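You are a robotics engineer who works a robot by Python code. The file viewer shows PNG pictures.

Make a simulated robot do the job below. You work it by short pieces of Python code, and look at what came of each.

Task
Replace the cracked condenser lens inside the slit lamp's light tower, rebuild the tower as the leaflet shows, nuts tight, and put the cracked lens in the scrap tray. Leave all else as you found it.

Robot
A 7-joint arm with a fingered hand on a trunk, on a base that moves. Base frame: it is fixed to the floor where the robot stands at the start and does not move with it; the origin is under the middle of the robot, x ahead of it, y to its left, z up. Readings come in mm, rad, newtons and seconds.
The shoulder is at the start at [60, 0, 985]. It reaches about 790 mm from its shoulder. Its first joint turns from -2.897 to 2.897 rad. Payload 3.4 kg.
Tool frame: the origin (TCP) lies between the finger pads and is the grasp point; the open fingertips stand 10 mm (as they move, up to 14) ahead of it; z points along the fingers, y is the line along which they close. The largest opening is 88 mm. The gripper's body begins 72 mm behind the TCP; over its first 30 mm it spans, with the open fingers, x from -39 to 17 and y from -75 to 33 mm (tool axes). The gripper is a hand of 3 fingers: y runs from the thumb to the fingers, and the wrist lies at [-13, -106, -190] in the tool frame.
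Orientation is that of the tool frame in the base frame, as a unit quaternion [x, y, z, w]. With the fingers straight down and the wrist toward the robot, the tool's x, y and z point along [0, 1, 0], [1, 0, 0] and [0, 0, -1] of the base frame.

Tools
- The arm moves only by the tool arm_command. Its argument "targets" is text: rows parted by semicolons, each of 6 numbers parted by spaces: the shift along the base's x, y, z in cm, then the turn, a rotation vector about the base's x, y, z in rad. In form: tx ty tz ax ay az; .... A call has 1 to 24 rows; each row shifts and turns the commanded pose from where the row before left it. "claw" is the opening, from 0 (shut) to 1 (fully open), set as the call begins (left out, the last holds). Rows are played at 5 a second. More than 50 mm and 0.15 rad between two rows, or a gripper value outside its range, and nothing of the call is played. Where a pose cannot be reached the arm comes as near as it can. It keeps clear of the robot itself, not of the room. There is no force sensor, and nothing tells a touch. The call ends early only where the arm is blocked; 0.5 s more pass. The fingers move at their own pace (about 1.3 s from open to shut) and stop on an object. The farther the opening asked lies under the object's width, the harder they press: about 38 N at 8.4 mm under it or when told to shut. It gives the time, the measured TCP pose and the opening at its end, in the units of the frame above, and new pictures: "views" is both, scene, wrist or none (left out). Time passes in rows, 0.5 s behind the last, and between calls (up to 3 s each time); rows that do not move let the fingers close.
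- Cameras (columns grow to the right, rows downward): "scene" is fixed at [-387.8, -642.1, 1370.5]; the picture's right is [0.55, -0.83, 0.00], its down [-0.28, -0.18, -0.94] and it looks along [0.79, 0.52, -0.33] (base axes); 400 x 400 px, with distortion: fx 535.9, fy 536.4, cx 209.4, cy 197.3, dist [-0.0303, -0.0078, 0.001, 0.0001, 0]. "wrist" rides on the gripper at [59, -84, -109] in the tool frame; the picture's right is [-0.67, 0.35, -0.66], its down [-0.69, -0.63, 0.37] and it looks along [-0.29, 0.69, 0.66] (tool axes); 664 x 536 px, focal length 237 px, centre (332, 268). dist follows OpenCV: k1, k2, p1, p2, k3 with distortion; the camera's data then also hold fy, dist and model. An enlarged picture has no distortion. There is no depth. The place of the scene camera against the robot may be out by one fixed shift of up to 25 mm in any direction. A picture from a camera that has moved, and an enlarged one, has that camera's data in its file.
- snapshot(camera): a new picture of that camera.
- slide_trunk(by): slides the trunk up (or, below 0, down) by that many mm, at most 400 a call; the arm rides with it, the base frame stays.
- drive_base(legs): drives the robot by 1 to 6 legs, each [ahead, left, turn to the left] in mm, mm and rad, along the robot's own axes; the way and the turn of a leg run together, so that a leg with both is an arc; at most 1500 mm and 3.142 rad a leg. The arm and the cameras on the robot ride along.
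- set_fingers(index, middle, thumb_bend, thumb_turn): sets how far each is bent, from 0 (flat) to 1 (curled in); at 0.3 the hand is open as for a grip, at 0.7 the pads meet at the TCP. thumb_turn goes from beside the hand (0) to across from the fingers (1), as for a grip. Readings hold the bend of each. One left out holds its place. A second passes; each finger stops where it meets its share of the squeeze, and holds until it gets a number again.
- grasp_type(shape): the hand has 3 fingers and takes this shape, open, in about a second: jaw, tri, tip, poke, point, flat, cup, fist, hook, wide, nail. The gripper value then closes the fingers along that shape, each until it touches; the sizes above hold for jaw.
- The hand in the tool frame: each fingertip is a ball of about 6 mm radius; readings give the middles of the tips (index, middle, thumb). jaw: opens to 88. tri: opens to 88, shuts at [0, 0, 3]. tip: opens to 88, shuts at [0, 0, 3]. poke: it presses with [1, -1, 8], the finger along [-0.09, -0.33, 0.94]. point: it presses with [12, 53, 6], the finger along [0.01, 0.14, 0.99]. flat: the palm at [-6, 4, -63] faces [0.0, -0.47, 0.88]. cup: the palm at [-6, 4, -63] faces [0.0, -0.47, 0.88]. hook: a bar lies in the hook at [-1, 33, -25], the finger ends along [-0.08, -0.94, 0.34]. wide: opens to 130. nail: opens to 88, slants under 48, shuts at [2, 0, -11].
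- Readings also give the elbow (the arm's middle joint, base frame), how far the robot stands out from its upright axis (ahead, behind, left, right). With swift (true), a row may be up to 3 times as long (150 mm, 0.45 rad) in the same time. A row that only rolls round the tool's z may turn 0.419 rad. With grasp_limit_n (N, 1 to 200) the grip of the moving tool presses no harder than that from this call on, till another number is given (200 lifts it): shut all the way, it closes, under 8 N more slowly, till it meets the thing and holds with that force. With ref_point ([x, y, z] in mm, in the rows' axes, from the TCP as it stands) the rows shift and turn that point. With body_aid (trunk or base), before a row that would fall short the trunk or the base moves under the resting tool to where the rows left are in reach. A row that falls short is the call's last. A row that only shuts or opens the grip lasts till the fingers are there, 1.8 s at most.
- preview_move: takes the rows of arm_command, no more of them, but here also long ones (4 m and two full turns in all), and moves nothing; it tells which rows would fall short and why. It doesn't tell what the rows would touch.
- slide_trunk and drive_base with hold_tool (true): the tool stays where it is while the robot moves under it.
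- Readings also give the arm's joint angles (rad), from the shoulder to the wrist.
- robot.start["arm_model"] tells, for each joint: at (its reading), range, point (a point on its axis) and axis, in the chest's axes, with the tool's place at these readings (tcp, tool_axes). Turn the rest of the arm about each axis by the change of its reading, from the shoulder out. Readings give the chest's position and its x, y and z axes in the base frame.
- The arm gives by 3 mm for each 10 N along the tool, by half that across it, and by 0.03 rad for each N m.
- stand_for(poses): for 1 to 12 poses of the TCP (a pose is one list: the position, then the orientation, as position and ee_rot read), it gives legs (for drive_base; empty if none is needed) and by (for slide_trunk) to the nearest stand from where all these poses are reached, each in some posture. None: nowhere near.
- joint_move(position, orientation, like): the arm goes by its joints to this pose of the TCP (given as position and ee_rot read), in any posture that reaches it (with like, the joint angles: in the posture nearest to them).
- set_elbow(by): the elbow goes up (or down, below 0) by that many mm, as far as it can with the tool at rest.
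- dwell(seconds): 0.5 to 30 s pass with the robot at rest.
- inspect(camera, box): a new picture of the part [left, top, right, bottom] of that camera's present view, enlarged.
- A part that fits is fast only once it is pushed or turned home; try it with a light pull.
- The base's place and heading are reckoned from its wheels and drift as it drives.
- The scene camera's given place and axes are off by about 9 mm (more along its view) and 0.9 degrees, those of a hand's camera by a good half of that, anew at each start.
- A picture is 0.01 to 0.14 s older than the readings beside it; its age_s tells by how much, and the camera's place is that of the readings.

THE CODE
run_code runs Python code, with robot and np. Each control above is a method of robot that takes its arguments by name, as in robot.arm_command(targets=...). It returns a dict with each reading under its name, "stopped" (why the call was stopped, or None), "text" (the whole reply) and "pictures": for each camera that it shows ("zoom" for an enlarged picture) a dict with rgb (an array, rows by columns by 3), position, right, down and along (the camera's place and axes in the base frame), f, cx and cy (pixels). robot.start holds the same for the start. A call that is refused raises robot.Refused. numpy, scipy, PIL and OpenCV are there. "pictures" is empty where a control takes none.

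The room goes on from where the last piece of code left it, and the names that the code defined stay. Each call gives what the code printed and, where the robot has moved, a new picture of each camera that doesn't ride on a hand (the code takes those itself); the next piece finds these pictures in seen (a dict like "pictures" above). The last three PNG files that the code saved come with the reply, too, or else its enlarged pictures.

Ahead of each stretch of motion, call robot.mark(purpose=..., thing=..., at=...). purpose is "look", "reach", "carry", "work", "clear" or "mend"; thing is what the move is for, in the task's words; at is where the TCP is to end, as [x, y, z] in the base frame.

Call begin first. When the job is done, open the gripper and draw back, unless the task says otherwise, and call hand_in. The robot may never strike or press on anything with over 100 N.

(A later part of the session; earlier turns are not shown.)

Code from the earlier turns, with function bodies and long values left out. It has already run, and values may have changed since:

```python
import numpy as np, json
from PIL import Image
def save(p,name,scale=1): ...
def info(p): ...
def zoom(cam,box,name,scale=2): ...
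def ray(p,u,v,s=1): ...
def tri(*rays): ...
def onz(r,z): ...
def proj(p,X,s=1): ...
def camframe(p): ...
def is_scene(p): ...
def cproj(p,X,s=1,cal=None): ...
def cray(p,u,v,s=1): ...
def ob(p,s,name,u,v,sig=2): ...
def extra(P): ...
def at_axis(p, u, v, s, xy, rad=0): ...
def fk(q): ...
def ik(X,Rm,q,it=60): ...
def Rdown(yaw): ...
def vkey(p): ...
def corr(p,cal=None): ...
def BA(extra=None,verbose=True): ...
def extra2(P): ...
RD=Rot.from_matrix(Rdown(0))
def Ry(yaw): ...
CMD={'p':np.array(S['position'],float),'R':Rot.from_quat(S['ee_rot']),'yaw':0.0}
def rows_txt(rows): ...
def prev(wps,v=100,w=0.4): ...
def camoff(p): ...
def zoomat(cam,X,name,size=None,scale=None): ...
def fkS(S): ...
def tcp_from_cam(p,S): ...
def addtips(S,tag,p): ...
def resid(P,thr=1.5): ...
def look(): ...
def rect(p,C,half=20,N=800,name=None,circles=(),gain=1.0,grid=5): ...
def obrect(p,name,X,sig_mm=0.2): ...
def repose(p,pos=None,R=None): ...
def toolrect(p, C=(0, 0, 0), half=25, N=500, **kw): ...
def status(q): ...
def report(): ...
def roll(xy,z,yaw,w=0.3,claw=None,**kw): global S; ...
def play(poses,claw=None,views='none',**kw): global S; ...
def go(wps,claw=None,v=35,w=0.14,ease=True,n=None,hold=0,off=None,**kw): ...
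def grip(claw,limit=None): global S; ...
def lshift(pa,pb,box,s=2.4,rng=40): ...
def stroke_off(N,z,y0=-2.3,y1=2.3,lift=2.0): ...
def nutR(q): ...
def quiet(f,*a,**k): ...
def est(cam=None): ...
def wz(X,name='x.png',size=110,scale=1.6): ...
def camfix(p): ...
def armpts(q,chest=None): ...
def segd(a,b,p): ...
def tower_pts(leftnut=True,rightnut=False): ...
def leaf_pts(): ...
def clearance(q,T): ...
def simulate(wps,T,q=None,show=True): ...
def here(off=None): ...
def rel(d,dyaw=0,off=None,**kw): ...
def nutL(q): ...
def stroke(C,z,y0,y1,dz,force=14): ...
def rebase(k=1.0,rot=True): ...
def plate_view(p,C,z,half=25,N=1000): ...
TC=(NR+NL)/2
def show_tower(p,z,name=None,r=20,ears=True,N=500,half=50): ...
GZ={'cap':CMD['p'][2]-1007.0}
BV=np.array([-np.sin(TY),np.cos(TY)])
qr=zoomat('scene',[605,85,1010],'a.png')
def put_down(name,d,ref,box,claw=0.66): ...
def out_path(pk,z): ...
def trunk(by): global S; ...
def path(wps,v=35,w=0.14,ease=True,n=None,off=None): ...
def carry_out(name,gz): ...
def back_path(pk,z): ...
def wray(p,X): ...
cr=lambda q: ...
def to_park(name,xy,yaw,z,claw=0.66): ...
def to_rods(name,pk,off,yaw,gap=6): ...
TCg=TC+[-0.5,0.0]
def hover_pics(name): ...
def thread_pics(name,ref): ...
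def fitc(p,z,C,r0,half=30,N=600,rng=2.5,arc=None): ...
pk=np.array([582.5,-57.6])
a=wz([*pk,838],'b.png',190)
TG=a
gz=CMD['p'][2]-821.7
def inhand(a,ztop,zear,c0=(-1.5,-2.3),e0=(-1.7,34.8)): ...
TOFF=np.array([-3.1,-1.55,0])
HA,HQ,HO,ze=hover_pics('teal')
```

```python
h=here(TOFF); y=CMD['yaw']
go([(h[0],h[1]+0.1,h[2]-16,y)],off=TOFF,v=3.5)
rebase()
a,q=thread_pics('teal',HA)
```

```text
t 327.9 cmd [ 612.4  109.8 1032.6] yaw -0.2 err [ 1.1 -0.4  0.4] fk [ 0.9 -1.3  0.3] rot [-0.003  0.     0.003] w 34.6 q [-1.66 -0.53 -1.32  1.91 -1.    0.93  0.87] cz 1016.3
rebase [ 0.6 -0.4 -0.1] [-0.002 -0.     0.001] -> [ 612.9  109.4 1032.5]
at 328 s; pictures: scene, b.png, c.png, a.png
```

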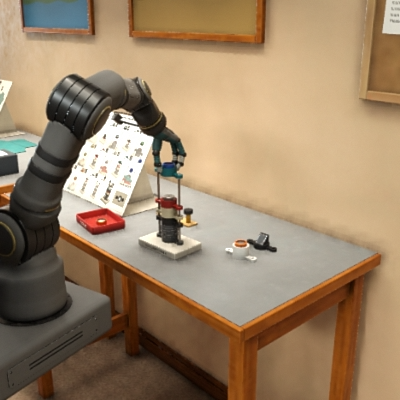

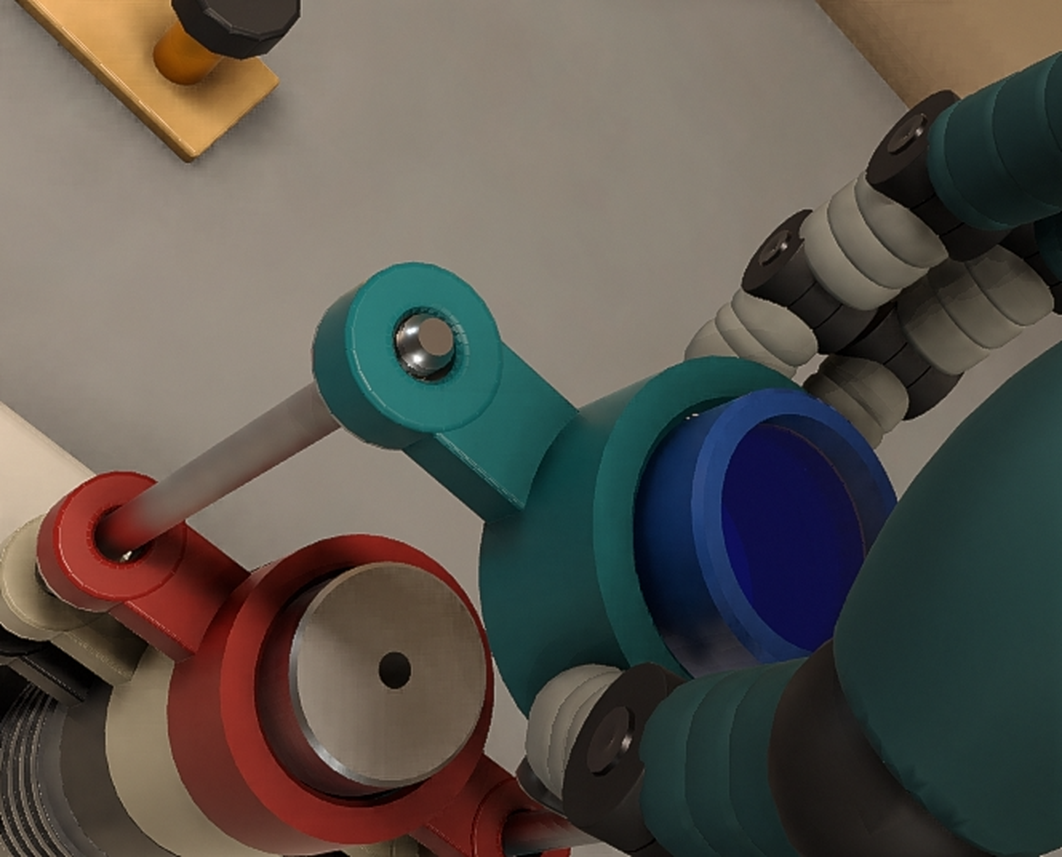

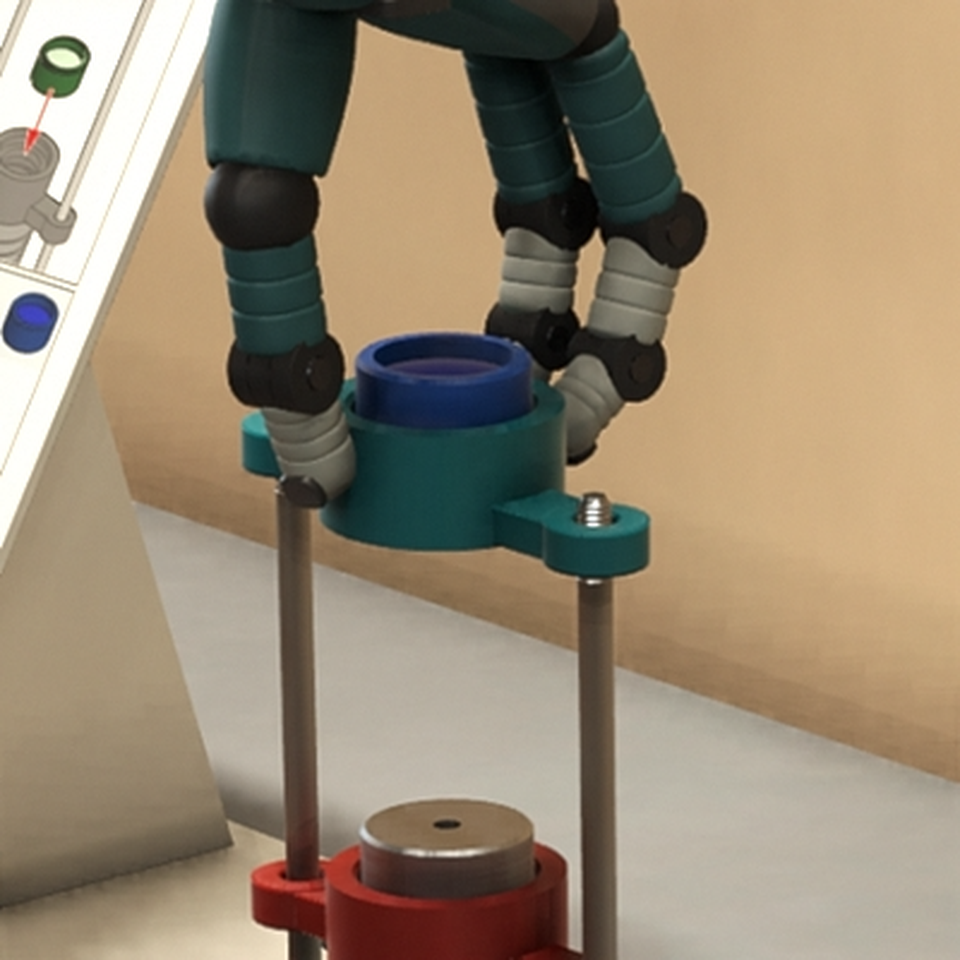

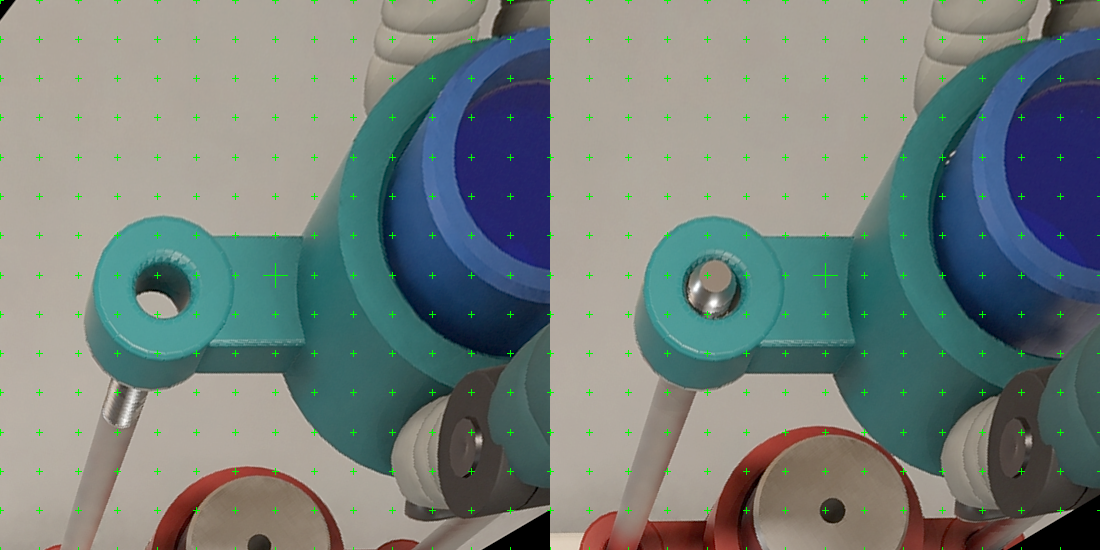

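```python
h=here(TOFF); y=CMD['yaw']
go([(h[0]+0.2,h[1],992,y,9),(h[0]+0.3,h[1],980,y,5),(h[0]+0.3,h[1],970.4,y,2.6)],off=TOFF,v=9)
rebase()
q=zoomat('scene',[605,85,1010],'a.png'); a=wz([*TC,960],'b.png',170)
print('teal R ear',lshift(qr,q,(500,760,600,815)),'red R ear',lshift(qr,q,(490,870,600,950)),'teal body',lshift(qr,q,(360,580,500,690)))
```

```text
t 330.5 cmd [613.2 109.4 970.4] yaw -0.2 err [ 0.3 -0.8 -0.3] fk [ 0.4 -0.3  0.8] rot [-0.001  0.002 -0.001] w 33.5 q [-1.74 -0.49 -1.5   2.04 -1.11  0.75  1.  ] cz 1016.6
rebase [-0.3 -0.3  0.5] [-0.002  0.001 -0.002] -> [612.9 109.1 970.9]
teal R ear [0.28 2.67 0.91] red R ear [ 0.   -0.    0.99] teal body [-0.95  1.78  0.57]
at 330 s; pictures: scene, a.png, b.png
```

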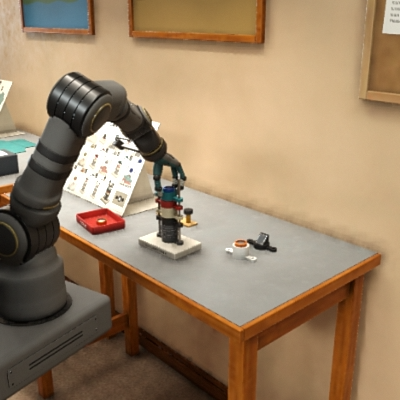

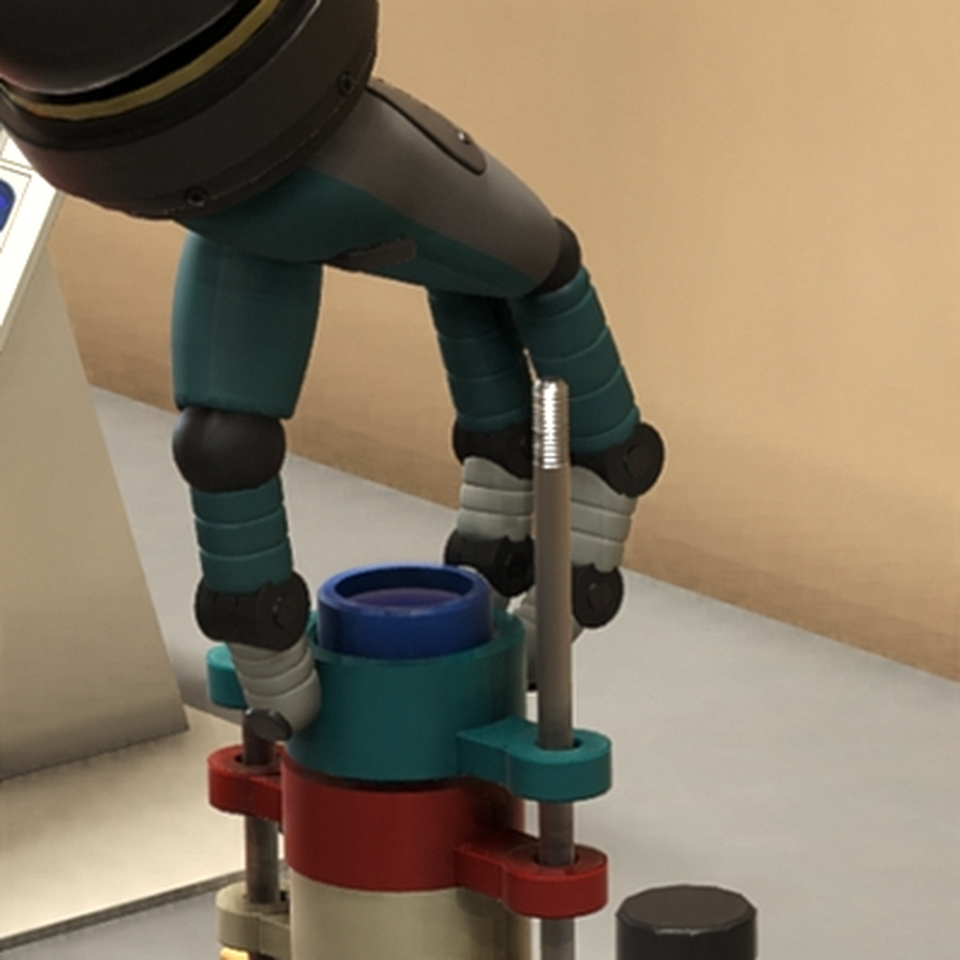

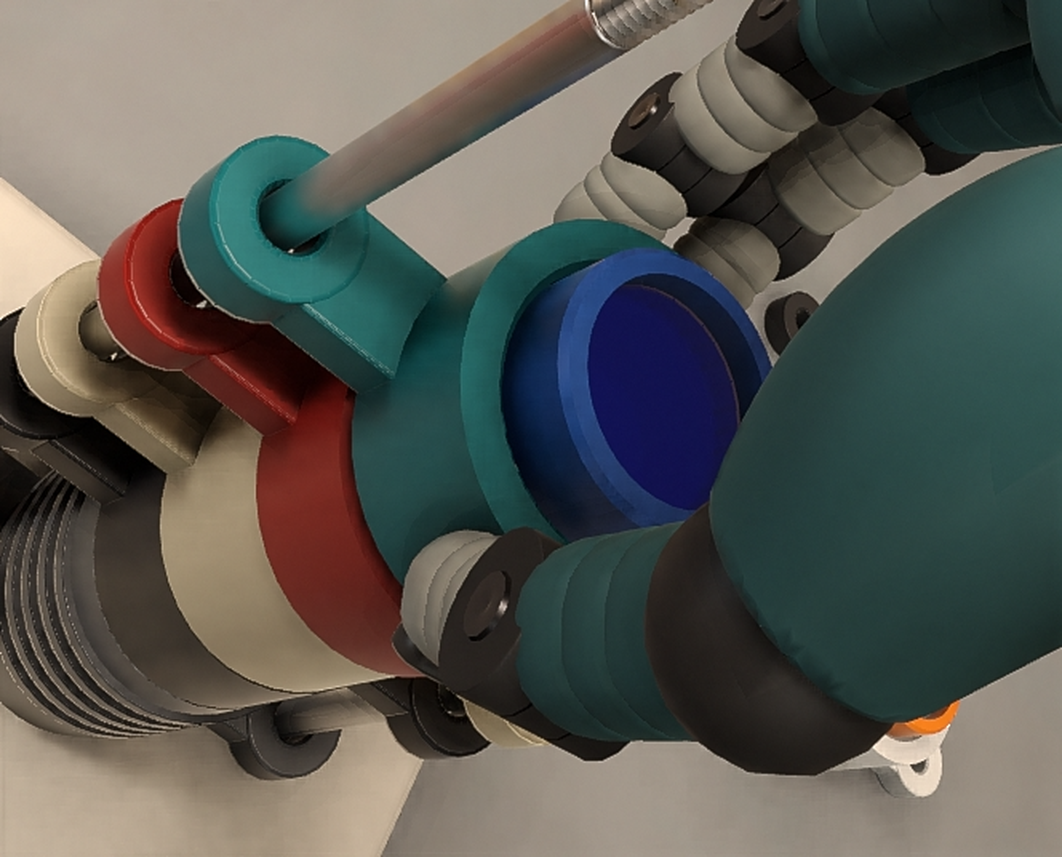

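```python
rel([0,0,-2.0],n=1)
robot.mark(purpose='clear',thing='teal ring',at=[*TCg,1040])
grip(0.66)
q=zoomat('scene',[605,85,1010],'a.png'); a=wz([*TC,960],'b.png',170)
print('teal R ear',lshift(qr,q,(500,760,600,815)),'red R ear',lshift(qr,q,(490,870,600,950)),'teal body',lshift(qr,q,(330,580,490,690)))
```

```text
t 330.9 cmd [612.9 109.1 969. ] yaw -0.2 err [-0.  -0.8  0.9] fk [ 0.8 -0.7  0.8] rot [-0.003  0.     0.001] w 33.5 q [-1.74 -0.49 -1.5   2.04 -1.11  0.74  1.01] cz 1016.7
t 332.3 cmd [612.9 109.1 969. ] yaw -0.2 err [ 0.2 -1.2  0.4] fk [ 0.6 -0.7 -0.2] rot [-0.003  0.003  0.001] w 57.4 q [-1.74 -0.49 -1.5   2.04 -1.11  0.74  1.01] cz 1016.6
   tips [[5.3, 35.1, 2.8], [-9.2, 35.1, 4.0], [-0.2, -35.6, 2.3]]
teal R ear [0.38 0.2  0.9 ] red R ear [ 0.   -0.    0.99] teal body [0.57 0.1  0.96]
at 332 s; pictures: scene, a.png, b.png
```

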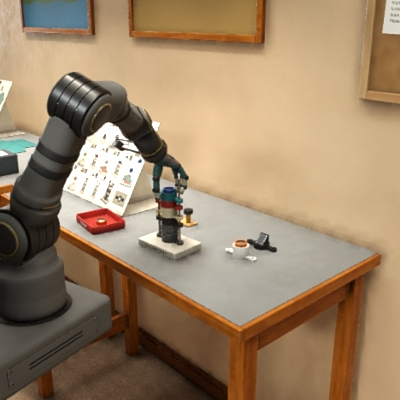

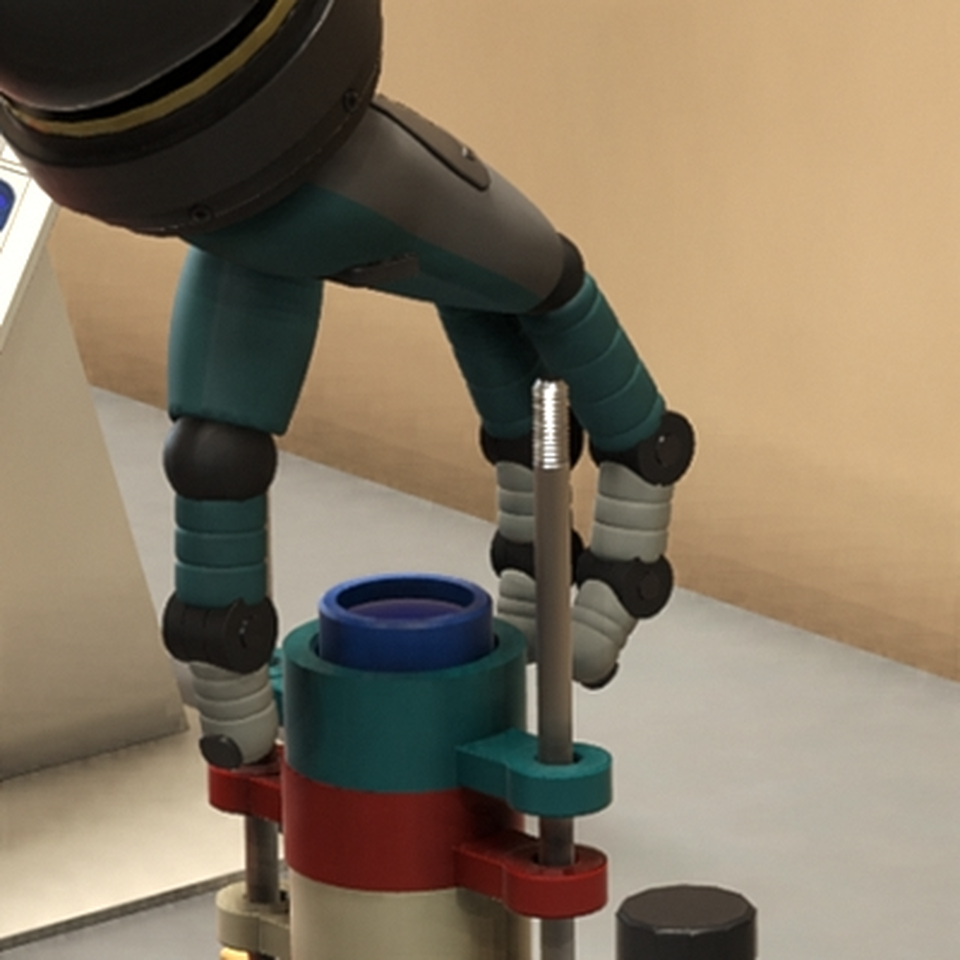

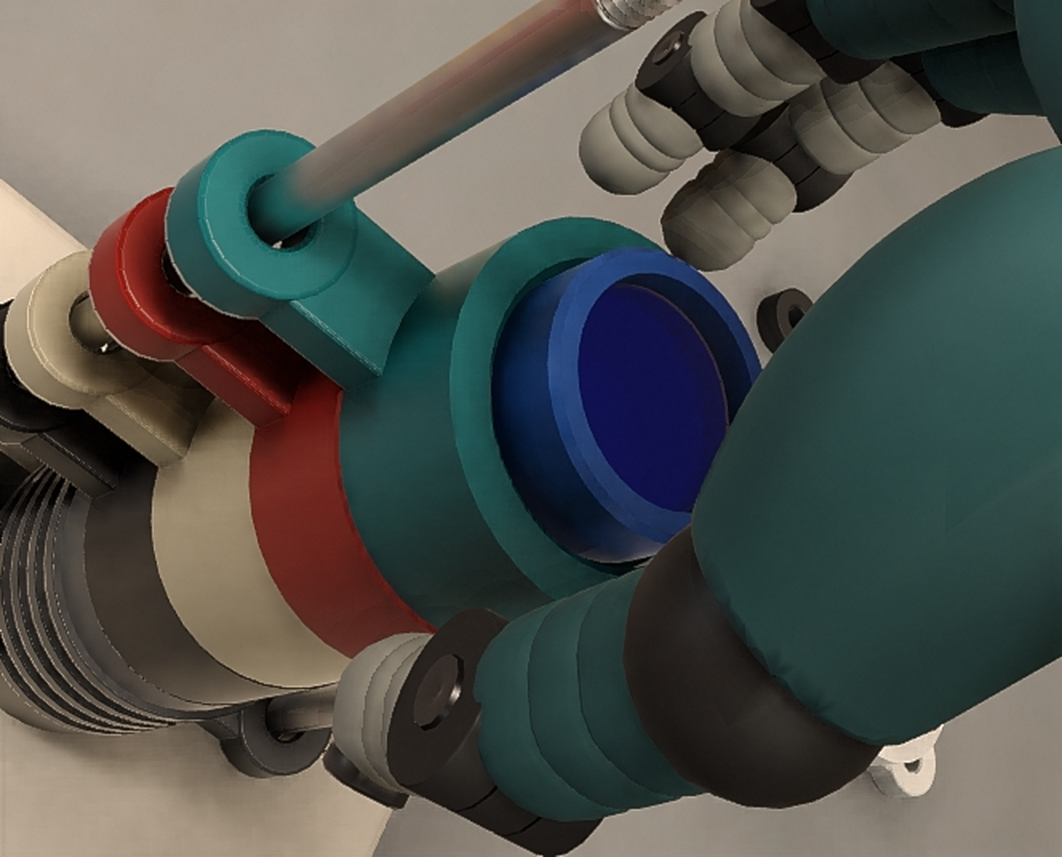

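```python
pk=np.array([664.5,-72.8])
to_park('white',pk,-0.18,868)
a=wz([*pk,845],'b.png',200)
Image.fromarray(np.hstack([rect(a,[*pk,854.1],50,600,circles=[20.7],gain=1.2,grid=10),rect(a,[*pk,829],50,600,circles=[(*(pk+38.1*BV),8.7),(*(pk-38.1*BV),8.7)],gain=1.2,grid=10)])).save('a.png')
q=zoomat('scene',[*pk,850],'c.png'); TH=a; TQ=q
```

```text
{'fore': 100, 'wrist': 84, 'hand': 34, 'cam': 39} end elbow [ 263.  -94. 1154.] [-1.82 -0.97 -1.91  1.74 -1.38  0.62  0.62]
t 336.0 cmd [664.8 -71.2 868. ] yaw -0.18 err [ 0.1 -0.4  0. ] fk [ 0.  -2.  -0.3] rot [ 0.002  0.001 -0.004] w 57.4 q [-1.81 -0.98 -1.91  1.74 -1.39  0.63  0.63] cz 1017.0
rebase [-0.4 -0.8 -0.2] [ 0.     0.002 -0.005] -> [664.4 -72.  867.8]
at 336 s; pictures: scene, b.png, a.png, c.png
```

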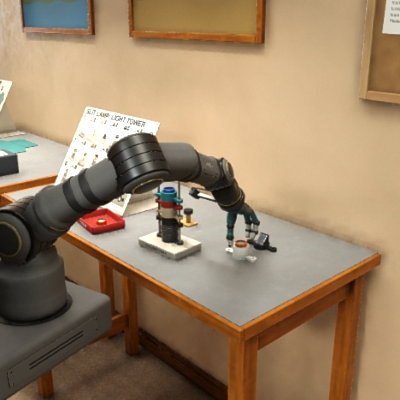

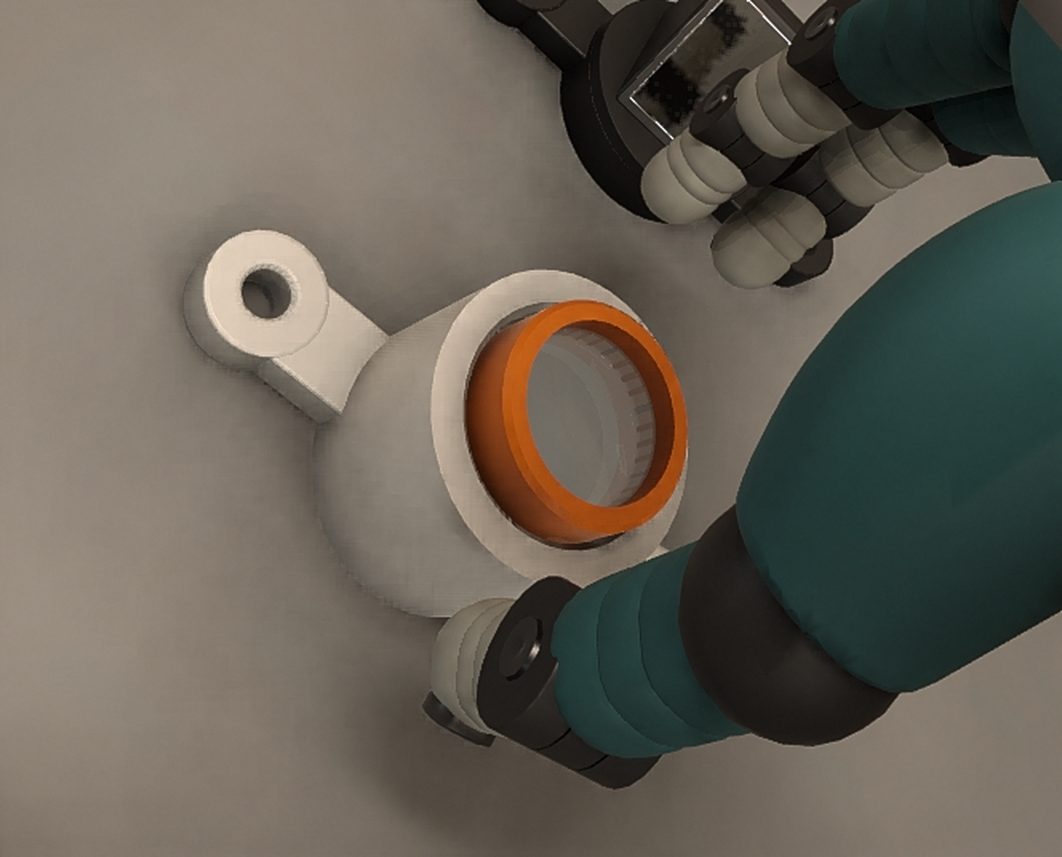

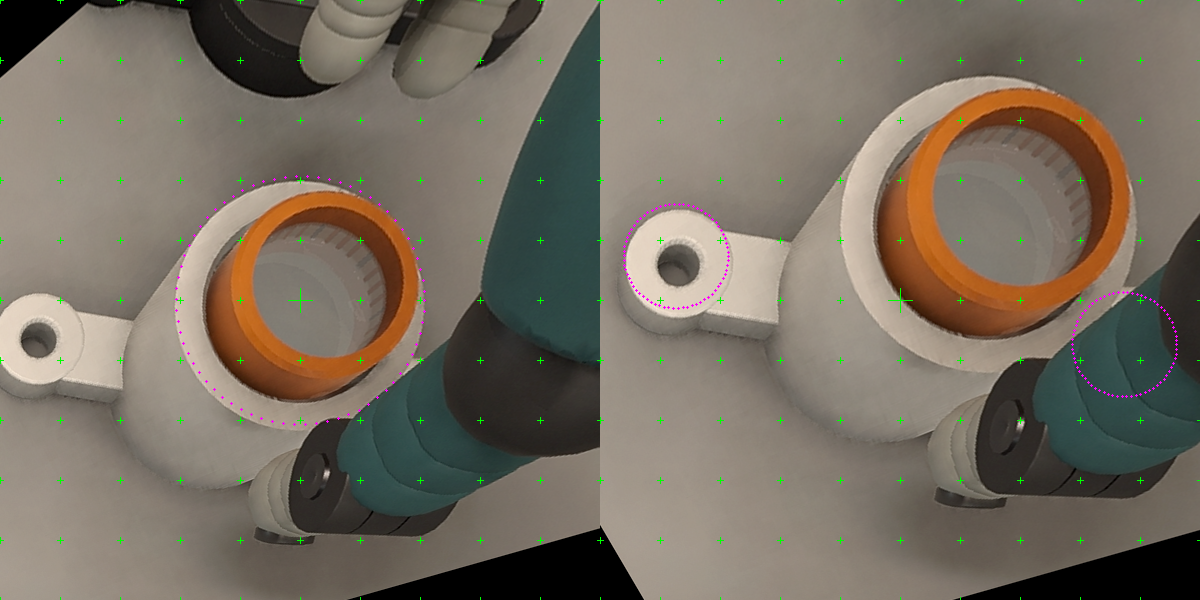

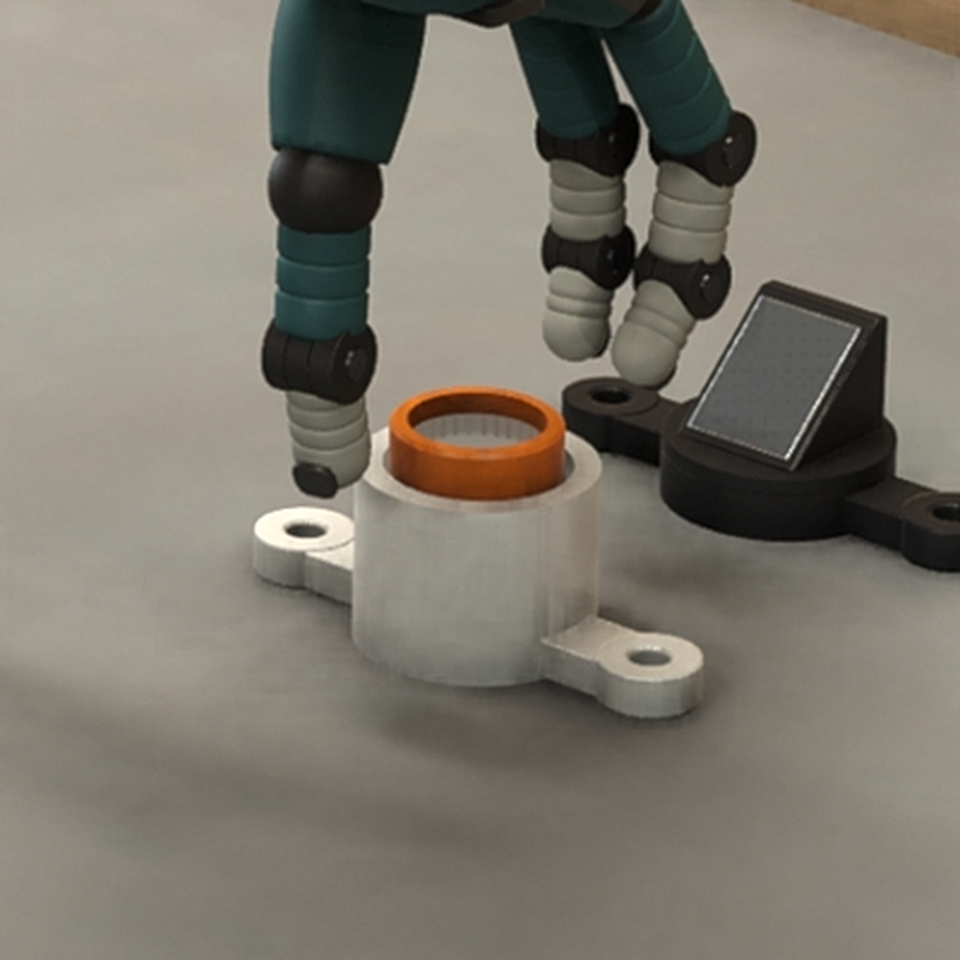

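```python
c=fitc(TH,854.1,(663.6,-72.7),np.arange(20,21.6,0.2),arc=(1.4,4.6)); e=fitc(TH,829,(671,-35.9),np.arange(8.4,9.2,0.1),half=15,N=400)
yw=-np.arctan2(e[1]-c[1],e[2]-c[2]); print(c,e,yw)
pk=np.array([c[1]-0.3,c[2]]); yw=float(np.clip(yw,-0.22,-0.17))
go([(*pk,858,yw,8),(*pk,842.3,yw,6)],v=8)
grip(0.0,14)
rebase()
a=wz([*pk,842],'b.png',200); TG=a
q=zoomat('scene',[*pk,850],'c.png')
gz=CMD['p'][2]-821.7; print('gz',gz)
Image.fromarray(np.hstack([toolrect(a,(0,0,32.4-gz),50,600,circles=[20.7],gain=1.2,grid=10),toolrect(a,(36.5,0,7.2-gz),12.5,600,circles=[8.7],gain=1.2,grid=5)])).save('a.png')
c,e=inhand(TG,32.4-gz,7.2-gz,(-0.5,-2.2),(-0.5,35.6))
```

```text
(np.float64(15.426594412354657), np.float64(663.5), np.float64(-72.8), np.float64(20.799999999999997)) (np.float64(13.684240522082336), np.float64(670.6), np.float64(-36.1), np.float64(8.999999999999998)) -0.1910997353745625
t 337.6 cmd [663.5 -71.2 842.3] yaw -0.19 err [0.6 1.3 0.5] fk [ 0.5  0.4 -0.2] rot [0.    0.003 0.007] w 57.4 q [-1.84 -1.   -1.97  1.75 -1.46  0.58  0.7 ] cz 1017.0
t 339.2 cmd [663.5 -71.2 842.3] yaw -0.19 err [0.7 1.4 0.4] fk [ 0.6  0.1 -0.2] rot [0.002 0.001 0.007] w 33.5 q [-1.84 -1.   -1.97  1.75 -1.46  0.58  0.7 ] cz 1017.0
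   tips [[4.3, 21.2, 3.2], [-9.7, 23.5, 2.8], [-0.4, -23.6, 1.9]]
rebase [ 0.3  0.9 -0.1] [0.001 0.001 0.006] -> [663.8 -70.3 842.2]
gz 20.49395657383377
centre (fwd,left) (np.float64(13.630180936618075), np.float64(-2.2), np.float64(-3.0), np.float64(20.799999999999997)) ear (np.float64(13.124365991536441), np.float64(-2.8), np.float64(34.2), np.float64(8.999999999999998)) len 37.204838395025995 yaw in hand 0.016127633843636226
at 339 s; pictures: scene, b.png, c.png, a.png
```

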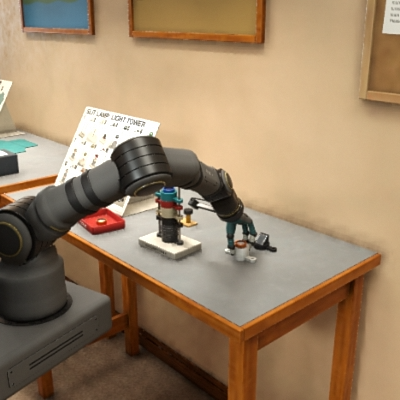

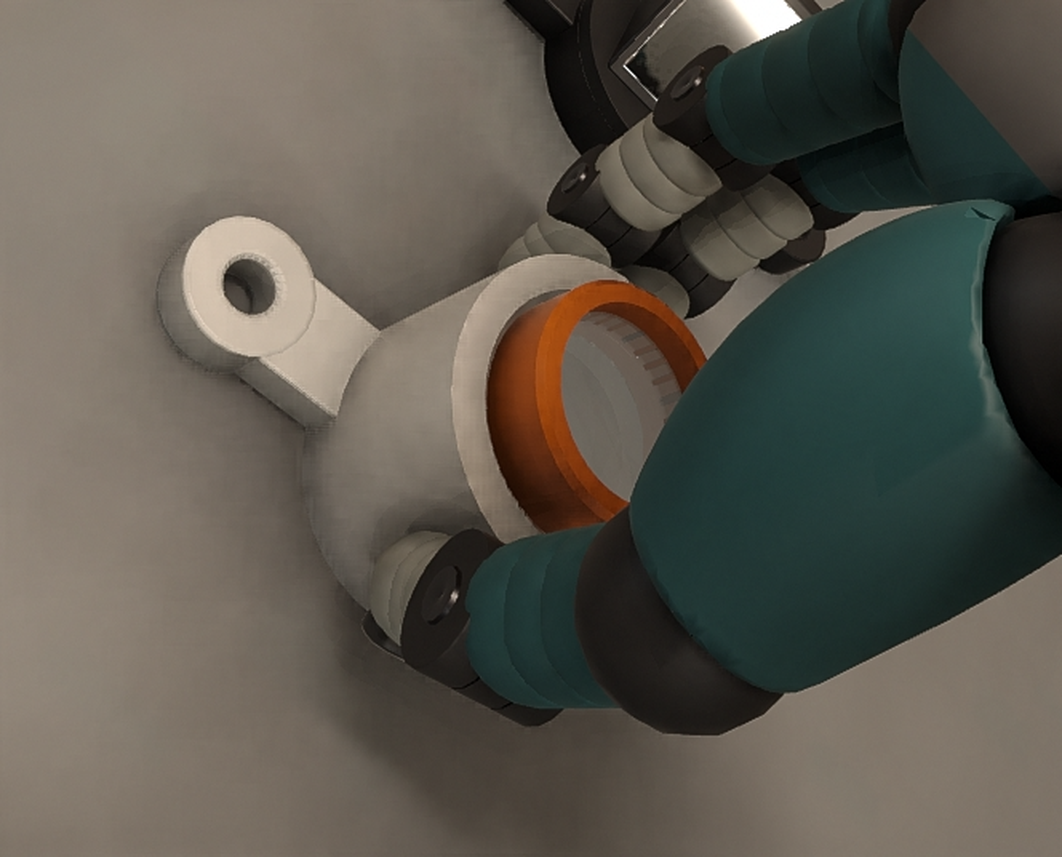

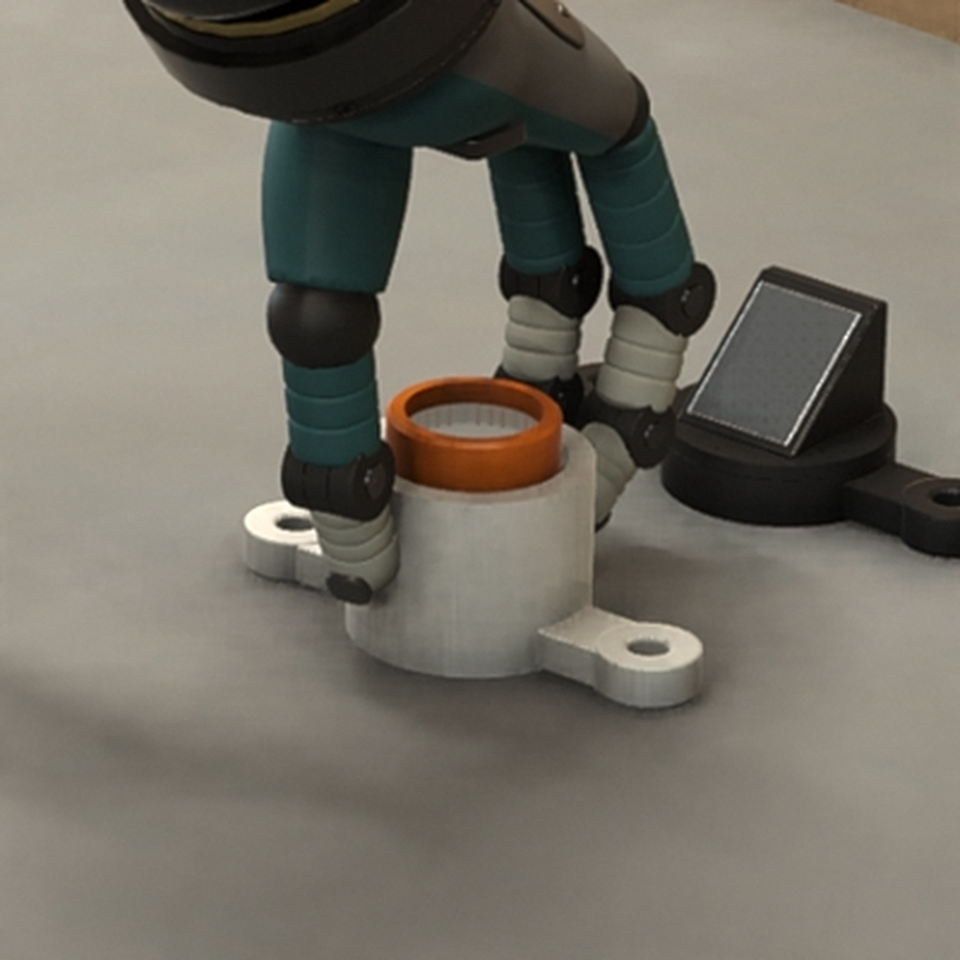

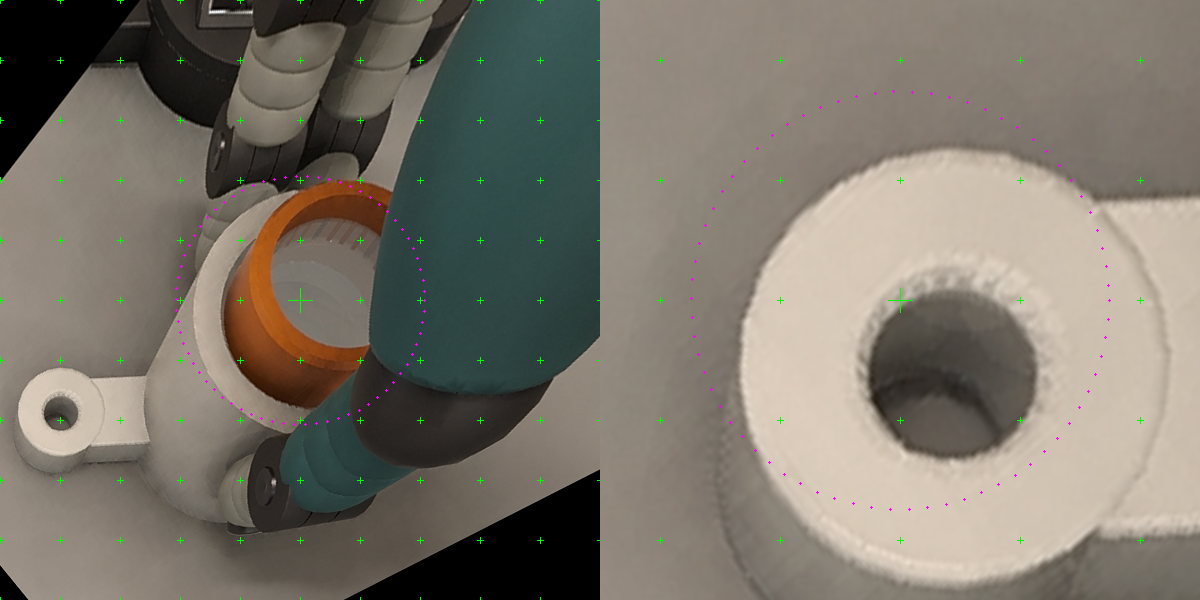

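```python
GZ['white']=gz; WOFF=np.array([-3.7,-1.3,0])
to_rods('white',pk,WOFF,-0.235)
HA,HQ,HO,ze=hover_pics('white')
print(here(WOFF))
```

```text
{'fore': 98, 'wrist': 82, 'hand': 92, 'cam': 35} end elbow [ 218.   -0. 1251.] [-1.63 -0.5  -1.28  1.85 -0.95  0.98  0.85]
t 343.0 cmd [ 613.3  110.  1055.3] yaw -0.24 err [ 1.7 -0.2  1.6] fk [ 1.2 -0.4  0.6] rot [-0.    -0.003  0.001] w 33.0 q [-1.65 -0.49 -1.3   1.84 -0.95  0.98  0.85] cz 1017.1
rebase [ 1.1 -0.1  0.9] [-0.002 -0.002  0.   ] -> [ 614.4  109.9 1056.2]
ear plane 1043.246767032465
[ 612.23919348  106.57609269 1056.24426555]
at 343 s; pictures: scene, x.png, c.png, a.png
```

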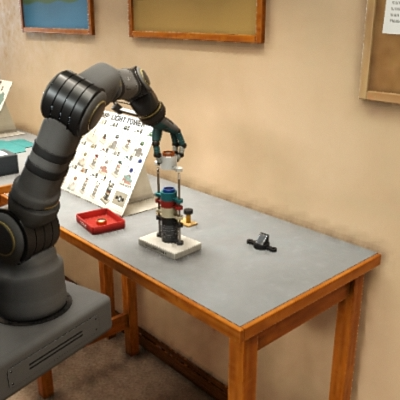

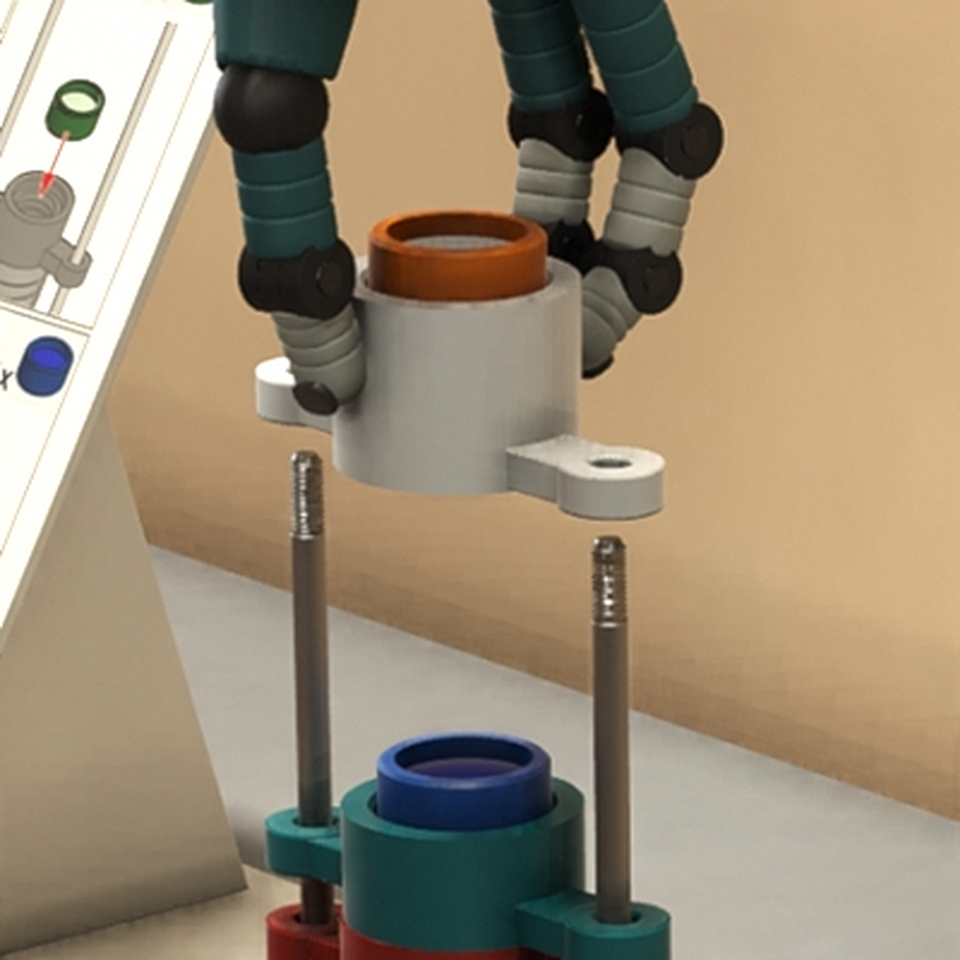

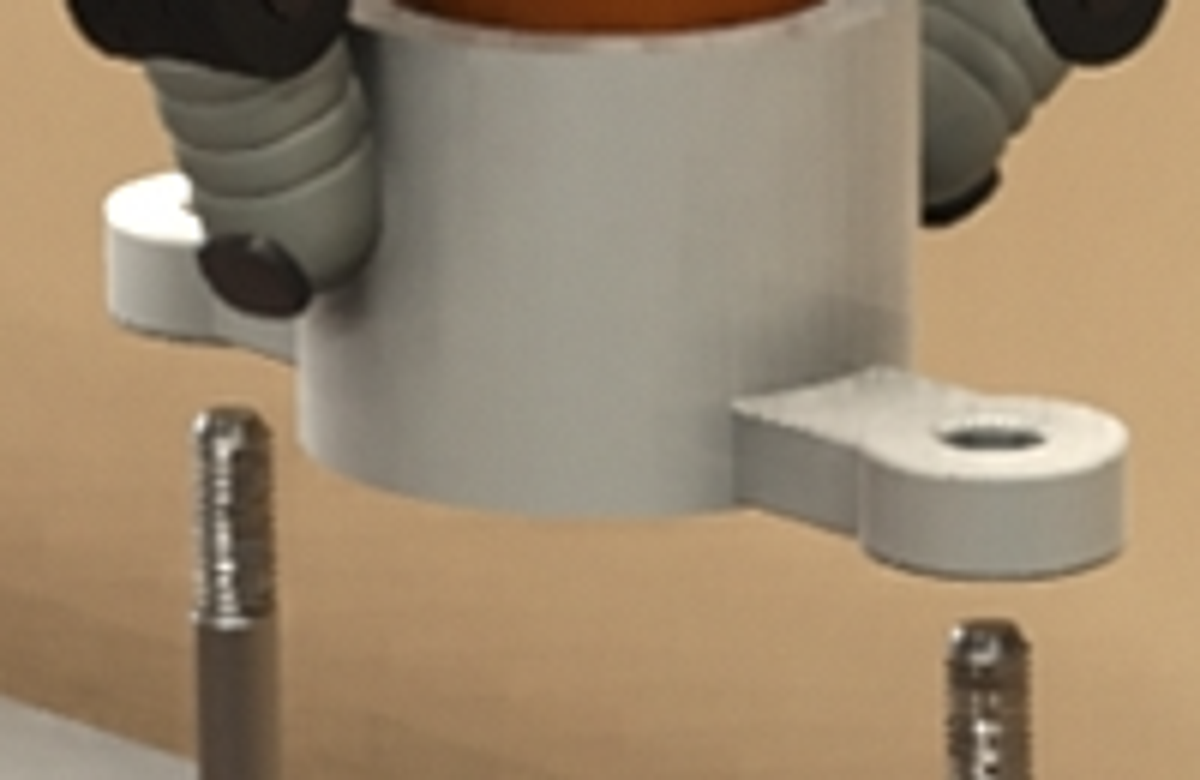

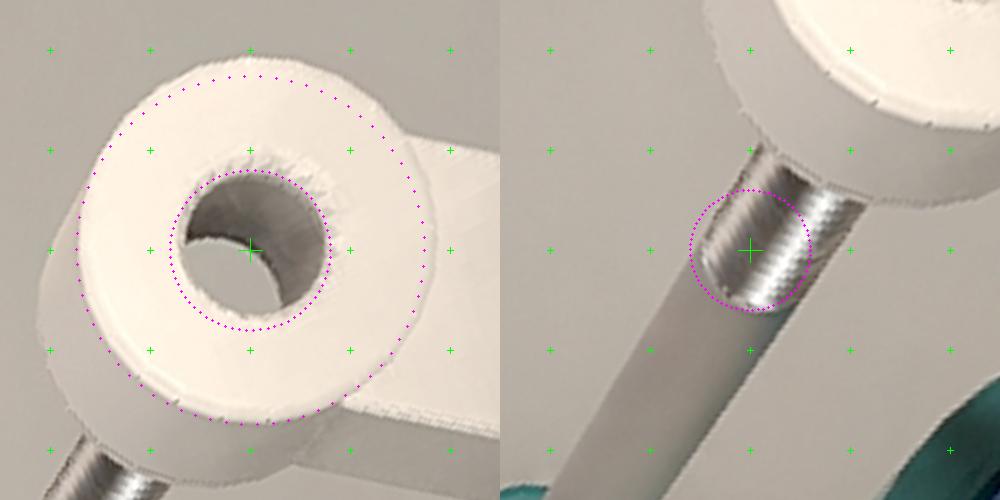

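```python
h=here(WOFF); y=CMD['yaw']
go([(h[0]-0.6,h[1]+0.1,h[2]-3,y),(h[0]-0.6,h[1]+0.1,h[2]-17.5,y)],off=WOFF,v=3.5)
rebase()
a,q=thread_pics('white',HA)
```

```text
t 344.7 cmd [ 613.8  110.  1038.7] yaw -0.23 err [ 1.   0.5 -0.6] fk [ 0.  -0.4  0.1] rot [ 0.004  0.001 -0.006] w 33.0 q [-1.66 -0.49 -1.32  1.89 -0.97  0.94  0.89] cz 1016.7
rebase [-0.2  0.1 -0.3] [ 0.005  0.002 -0.007] -> [ 613.6  110.1 1038.5]
at 345 s; pictures: scene, b.png, c.png, a.png
```

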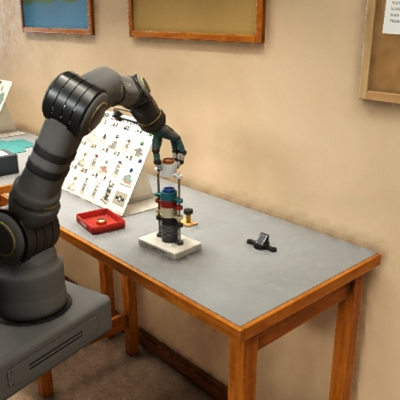

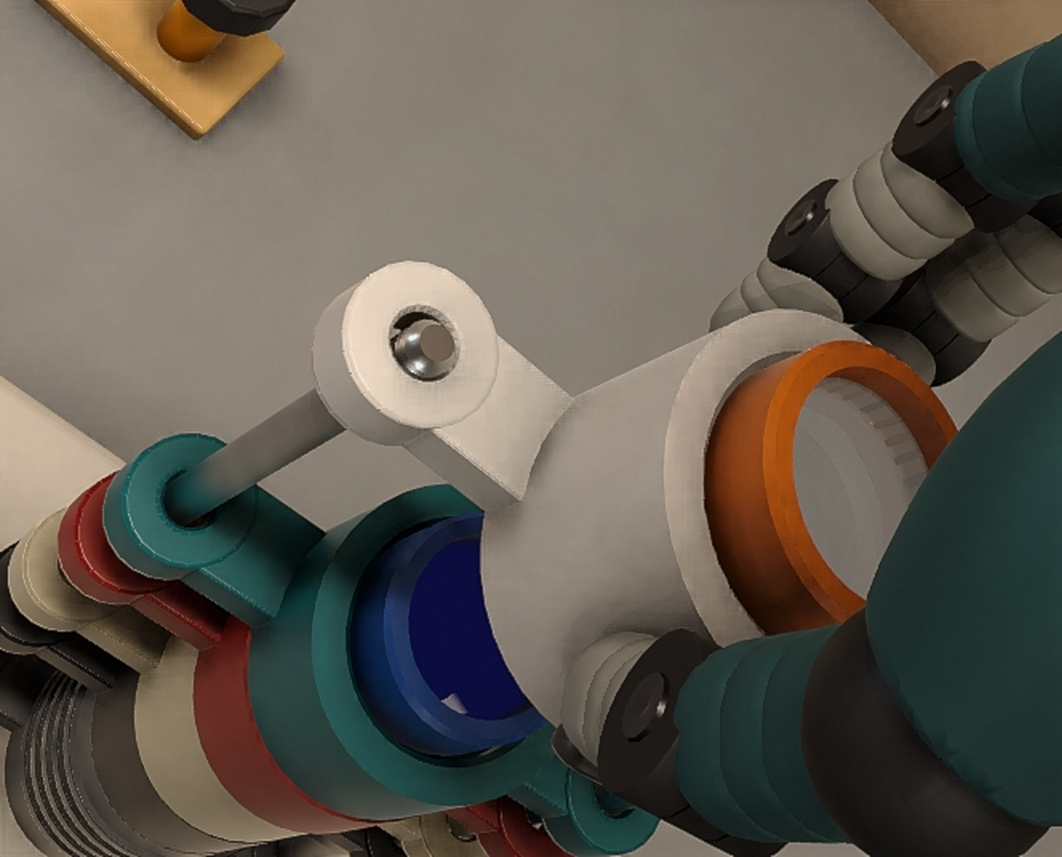

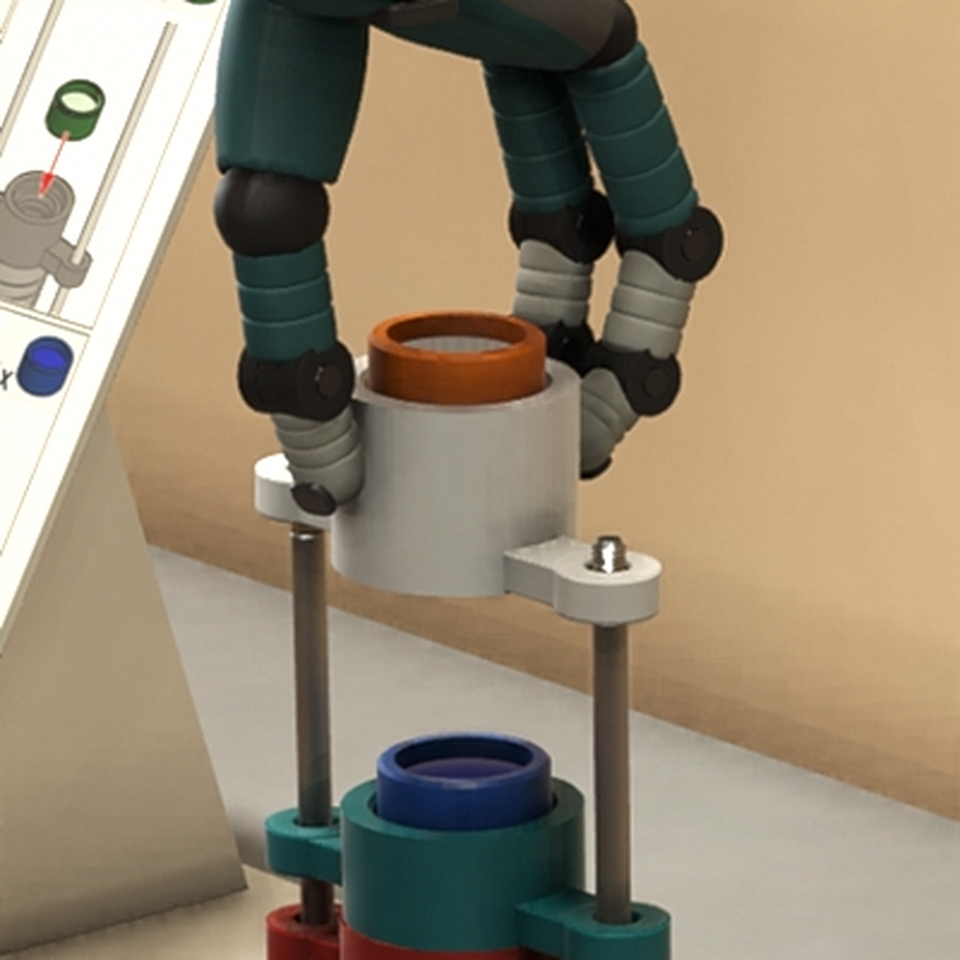

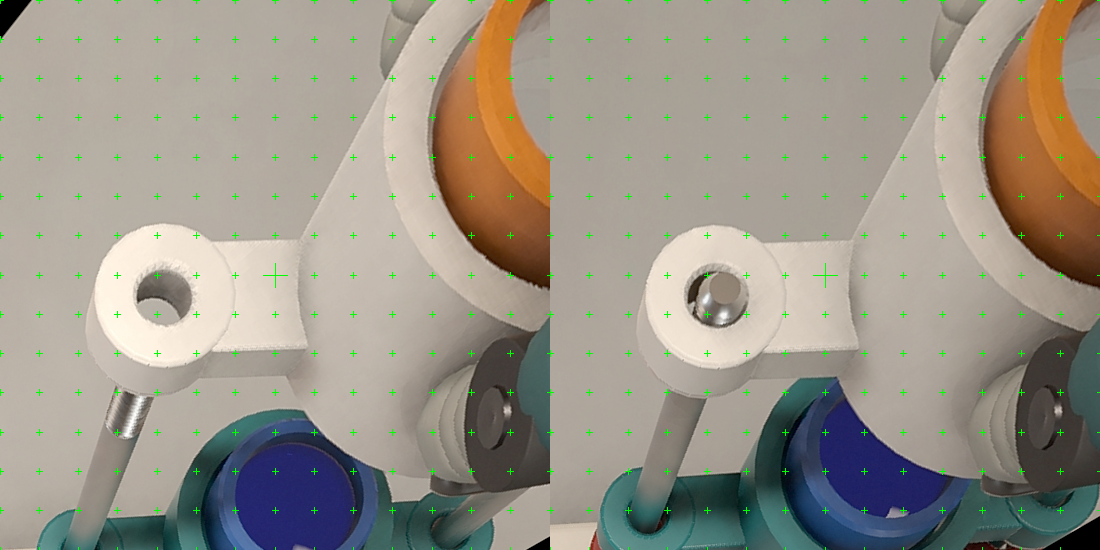

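```python
a=wz([*TC,980],'a.png',70)
```

```text
at 345 s; pictures: a.png
```

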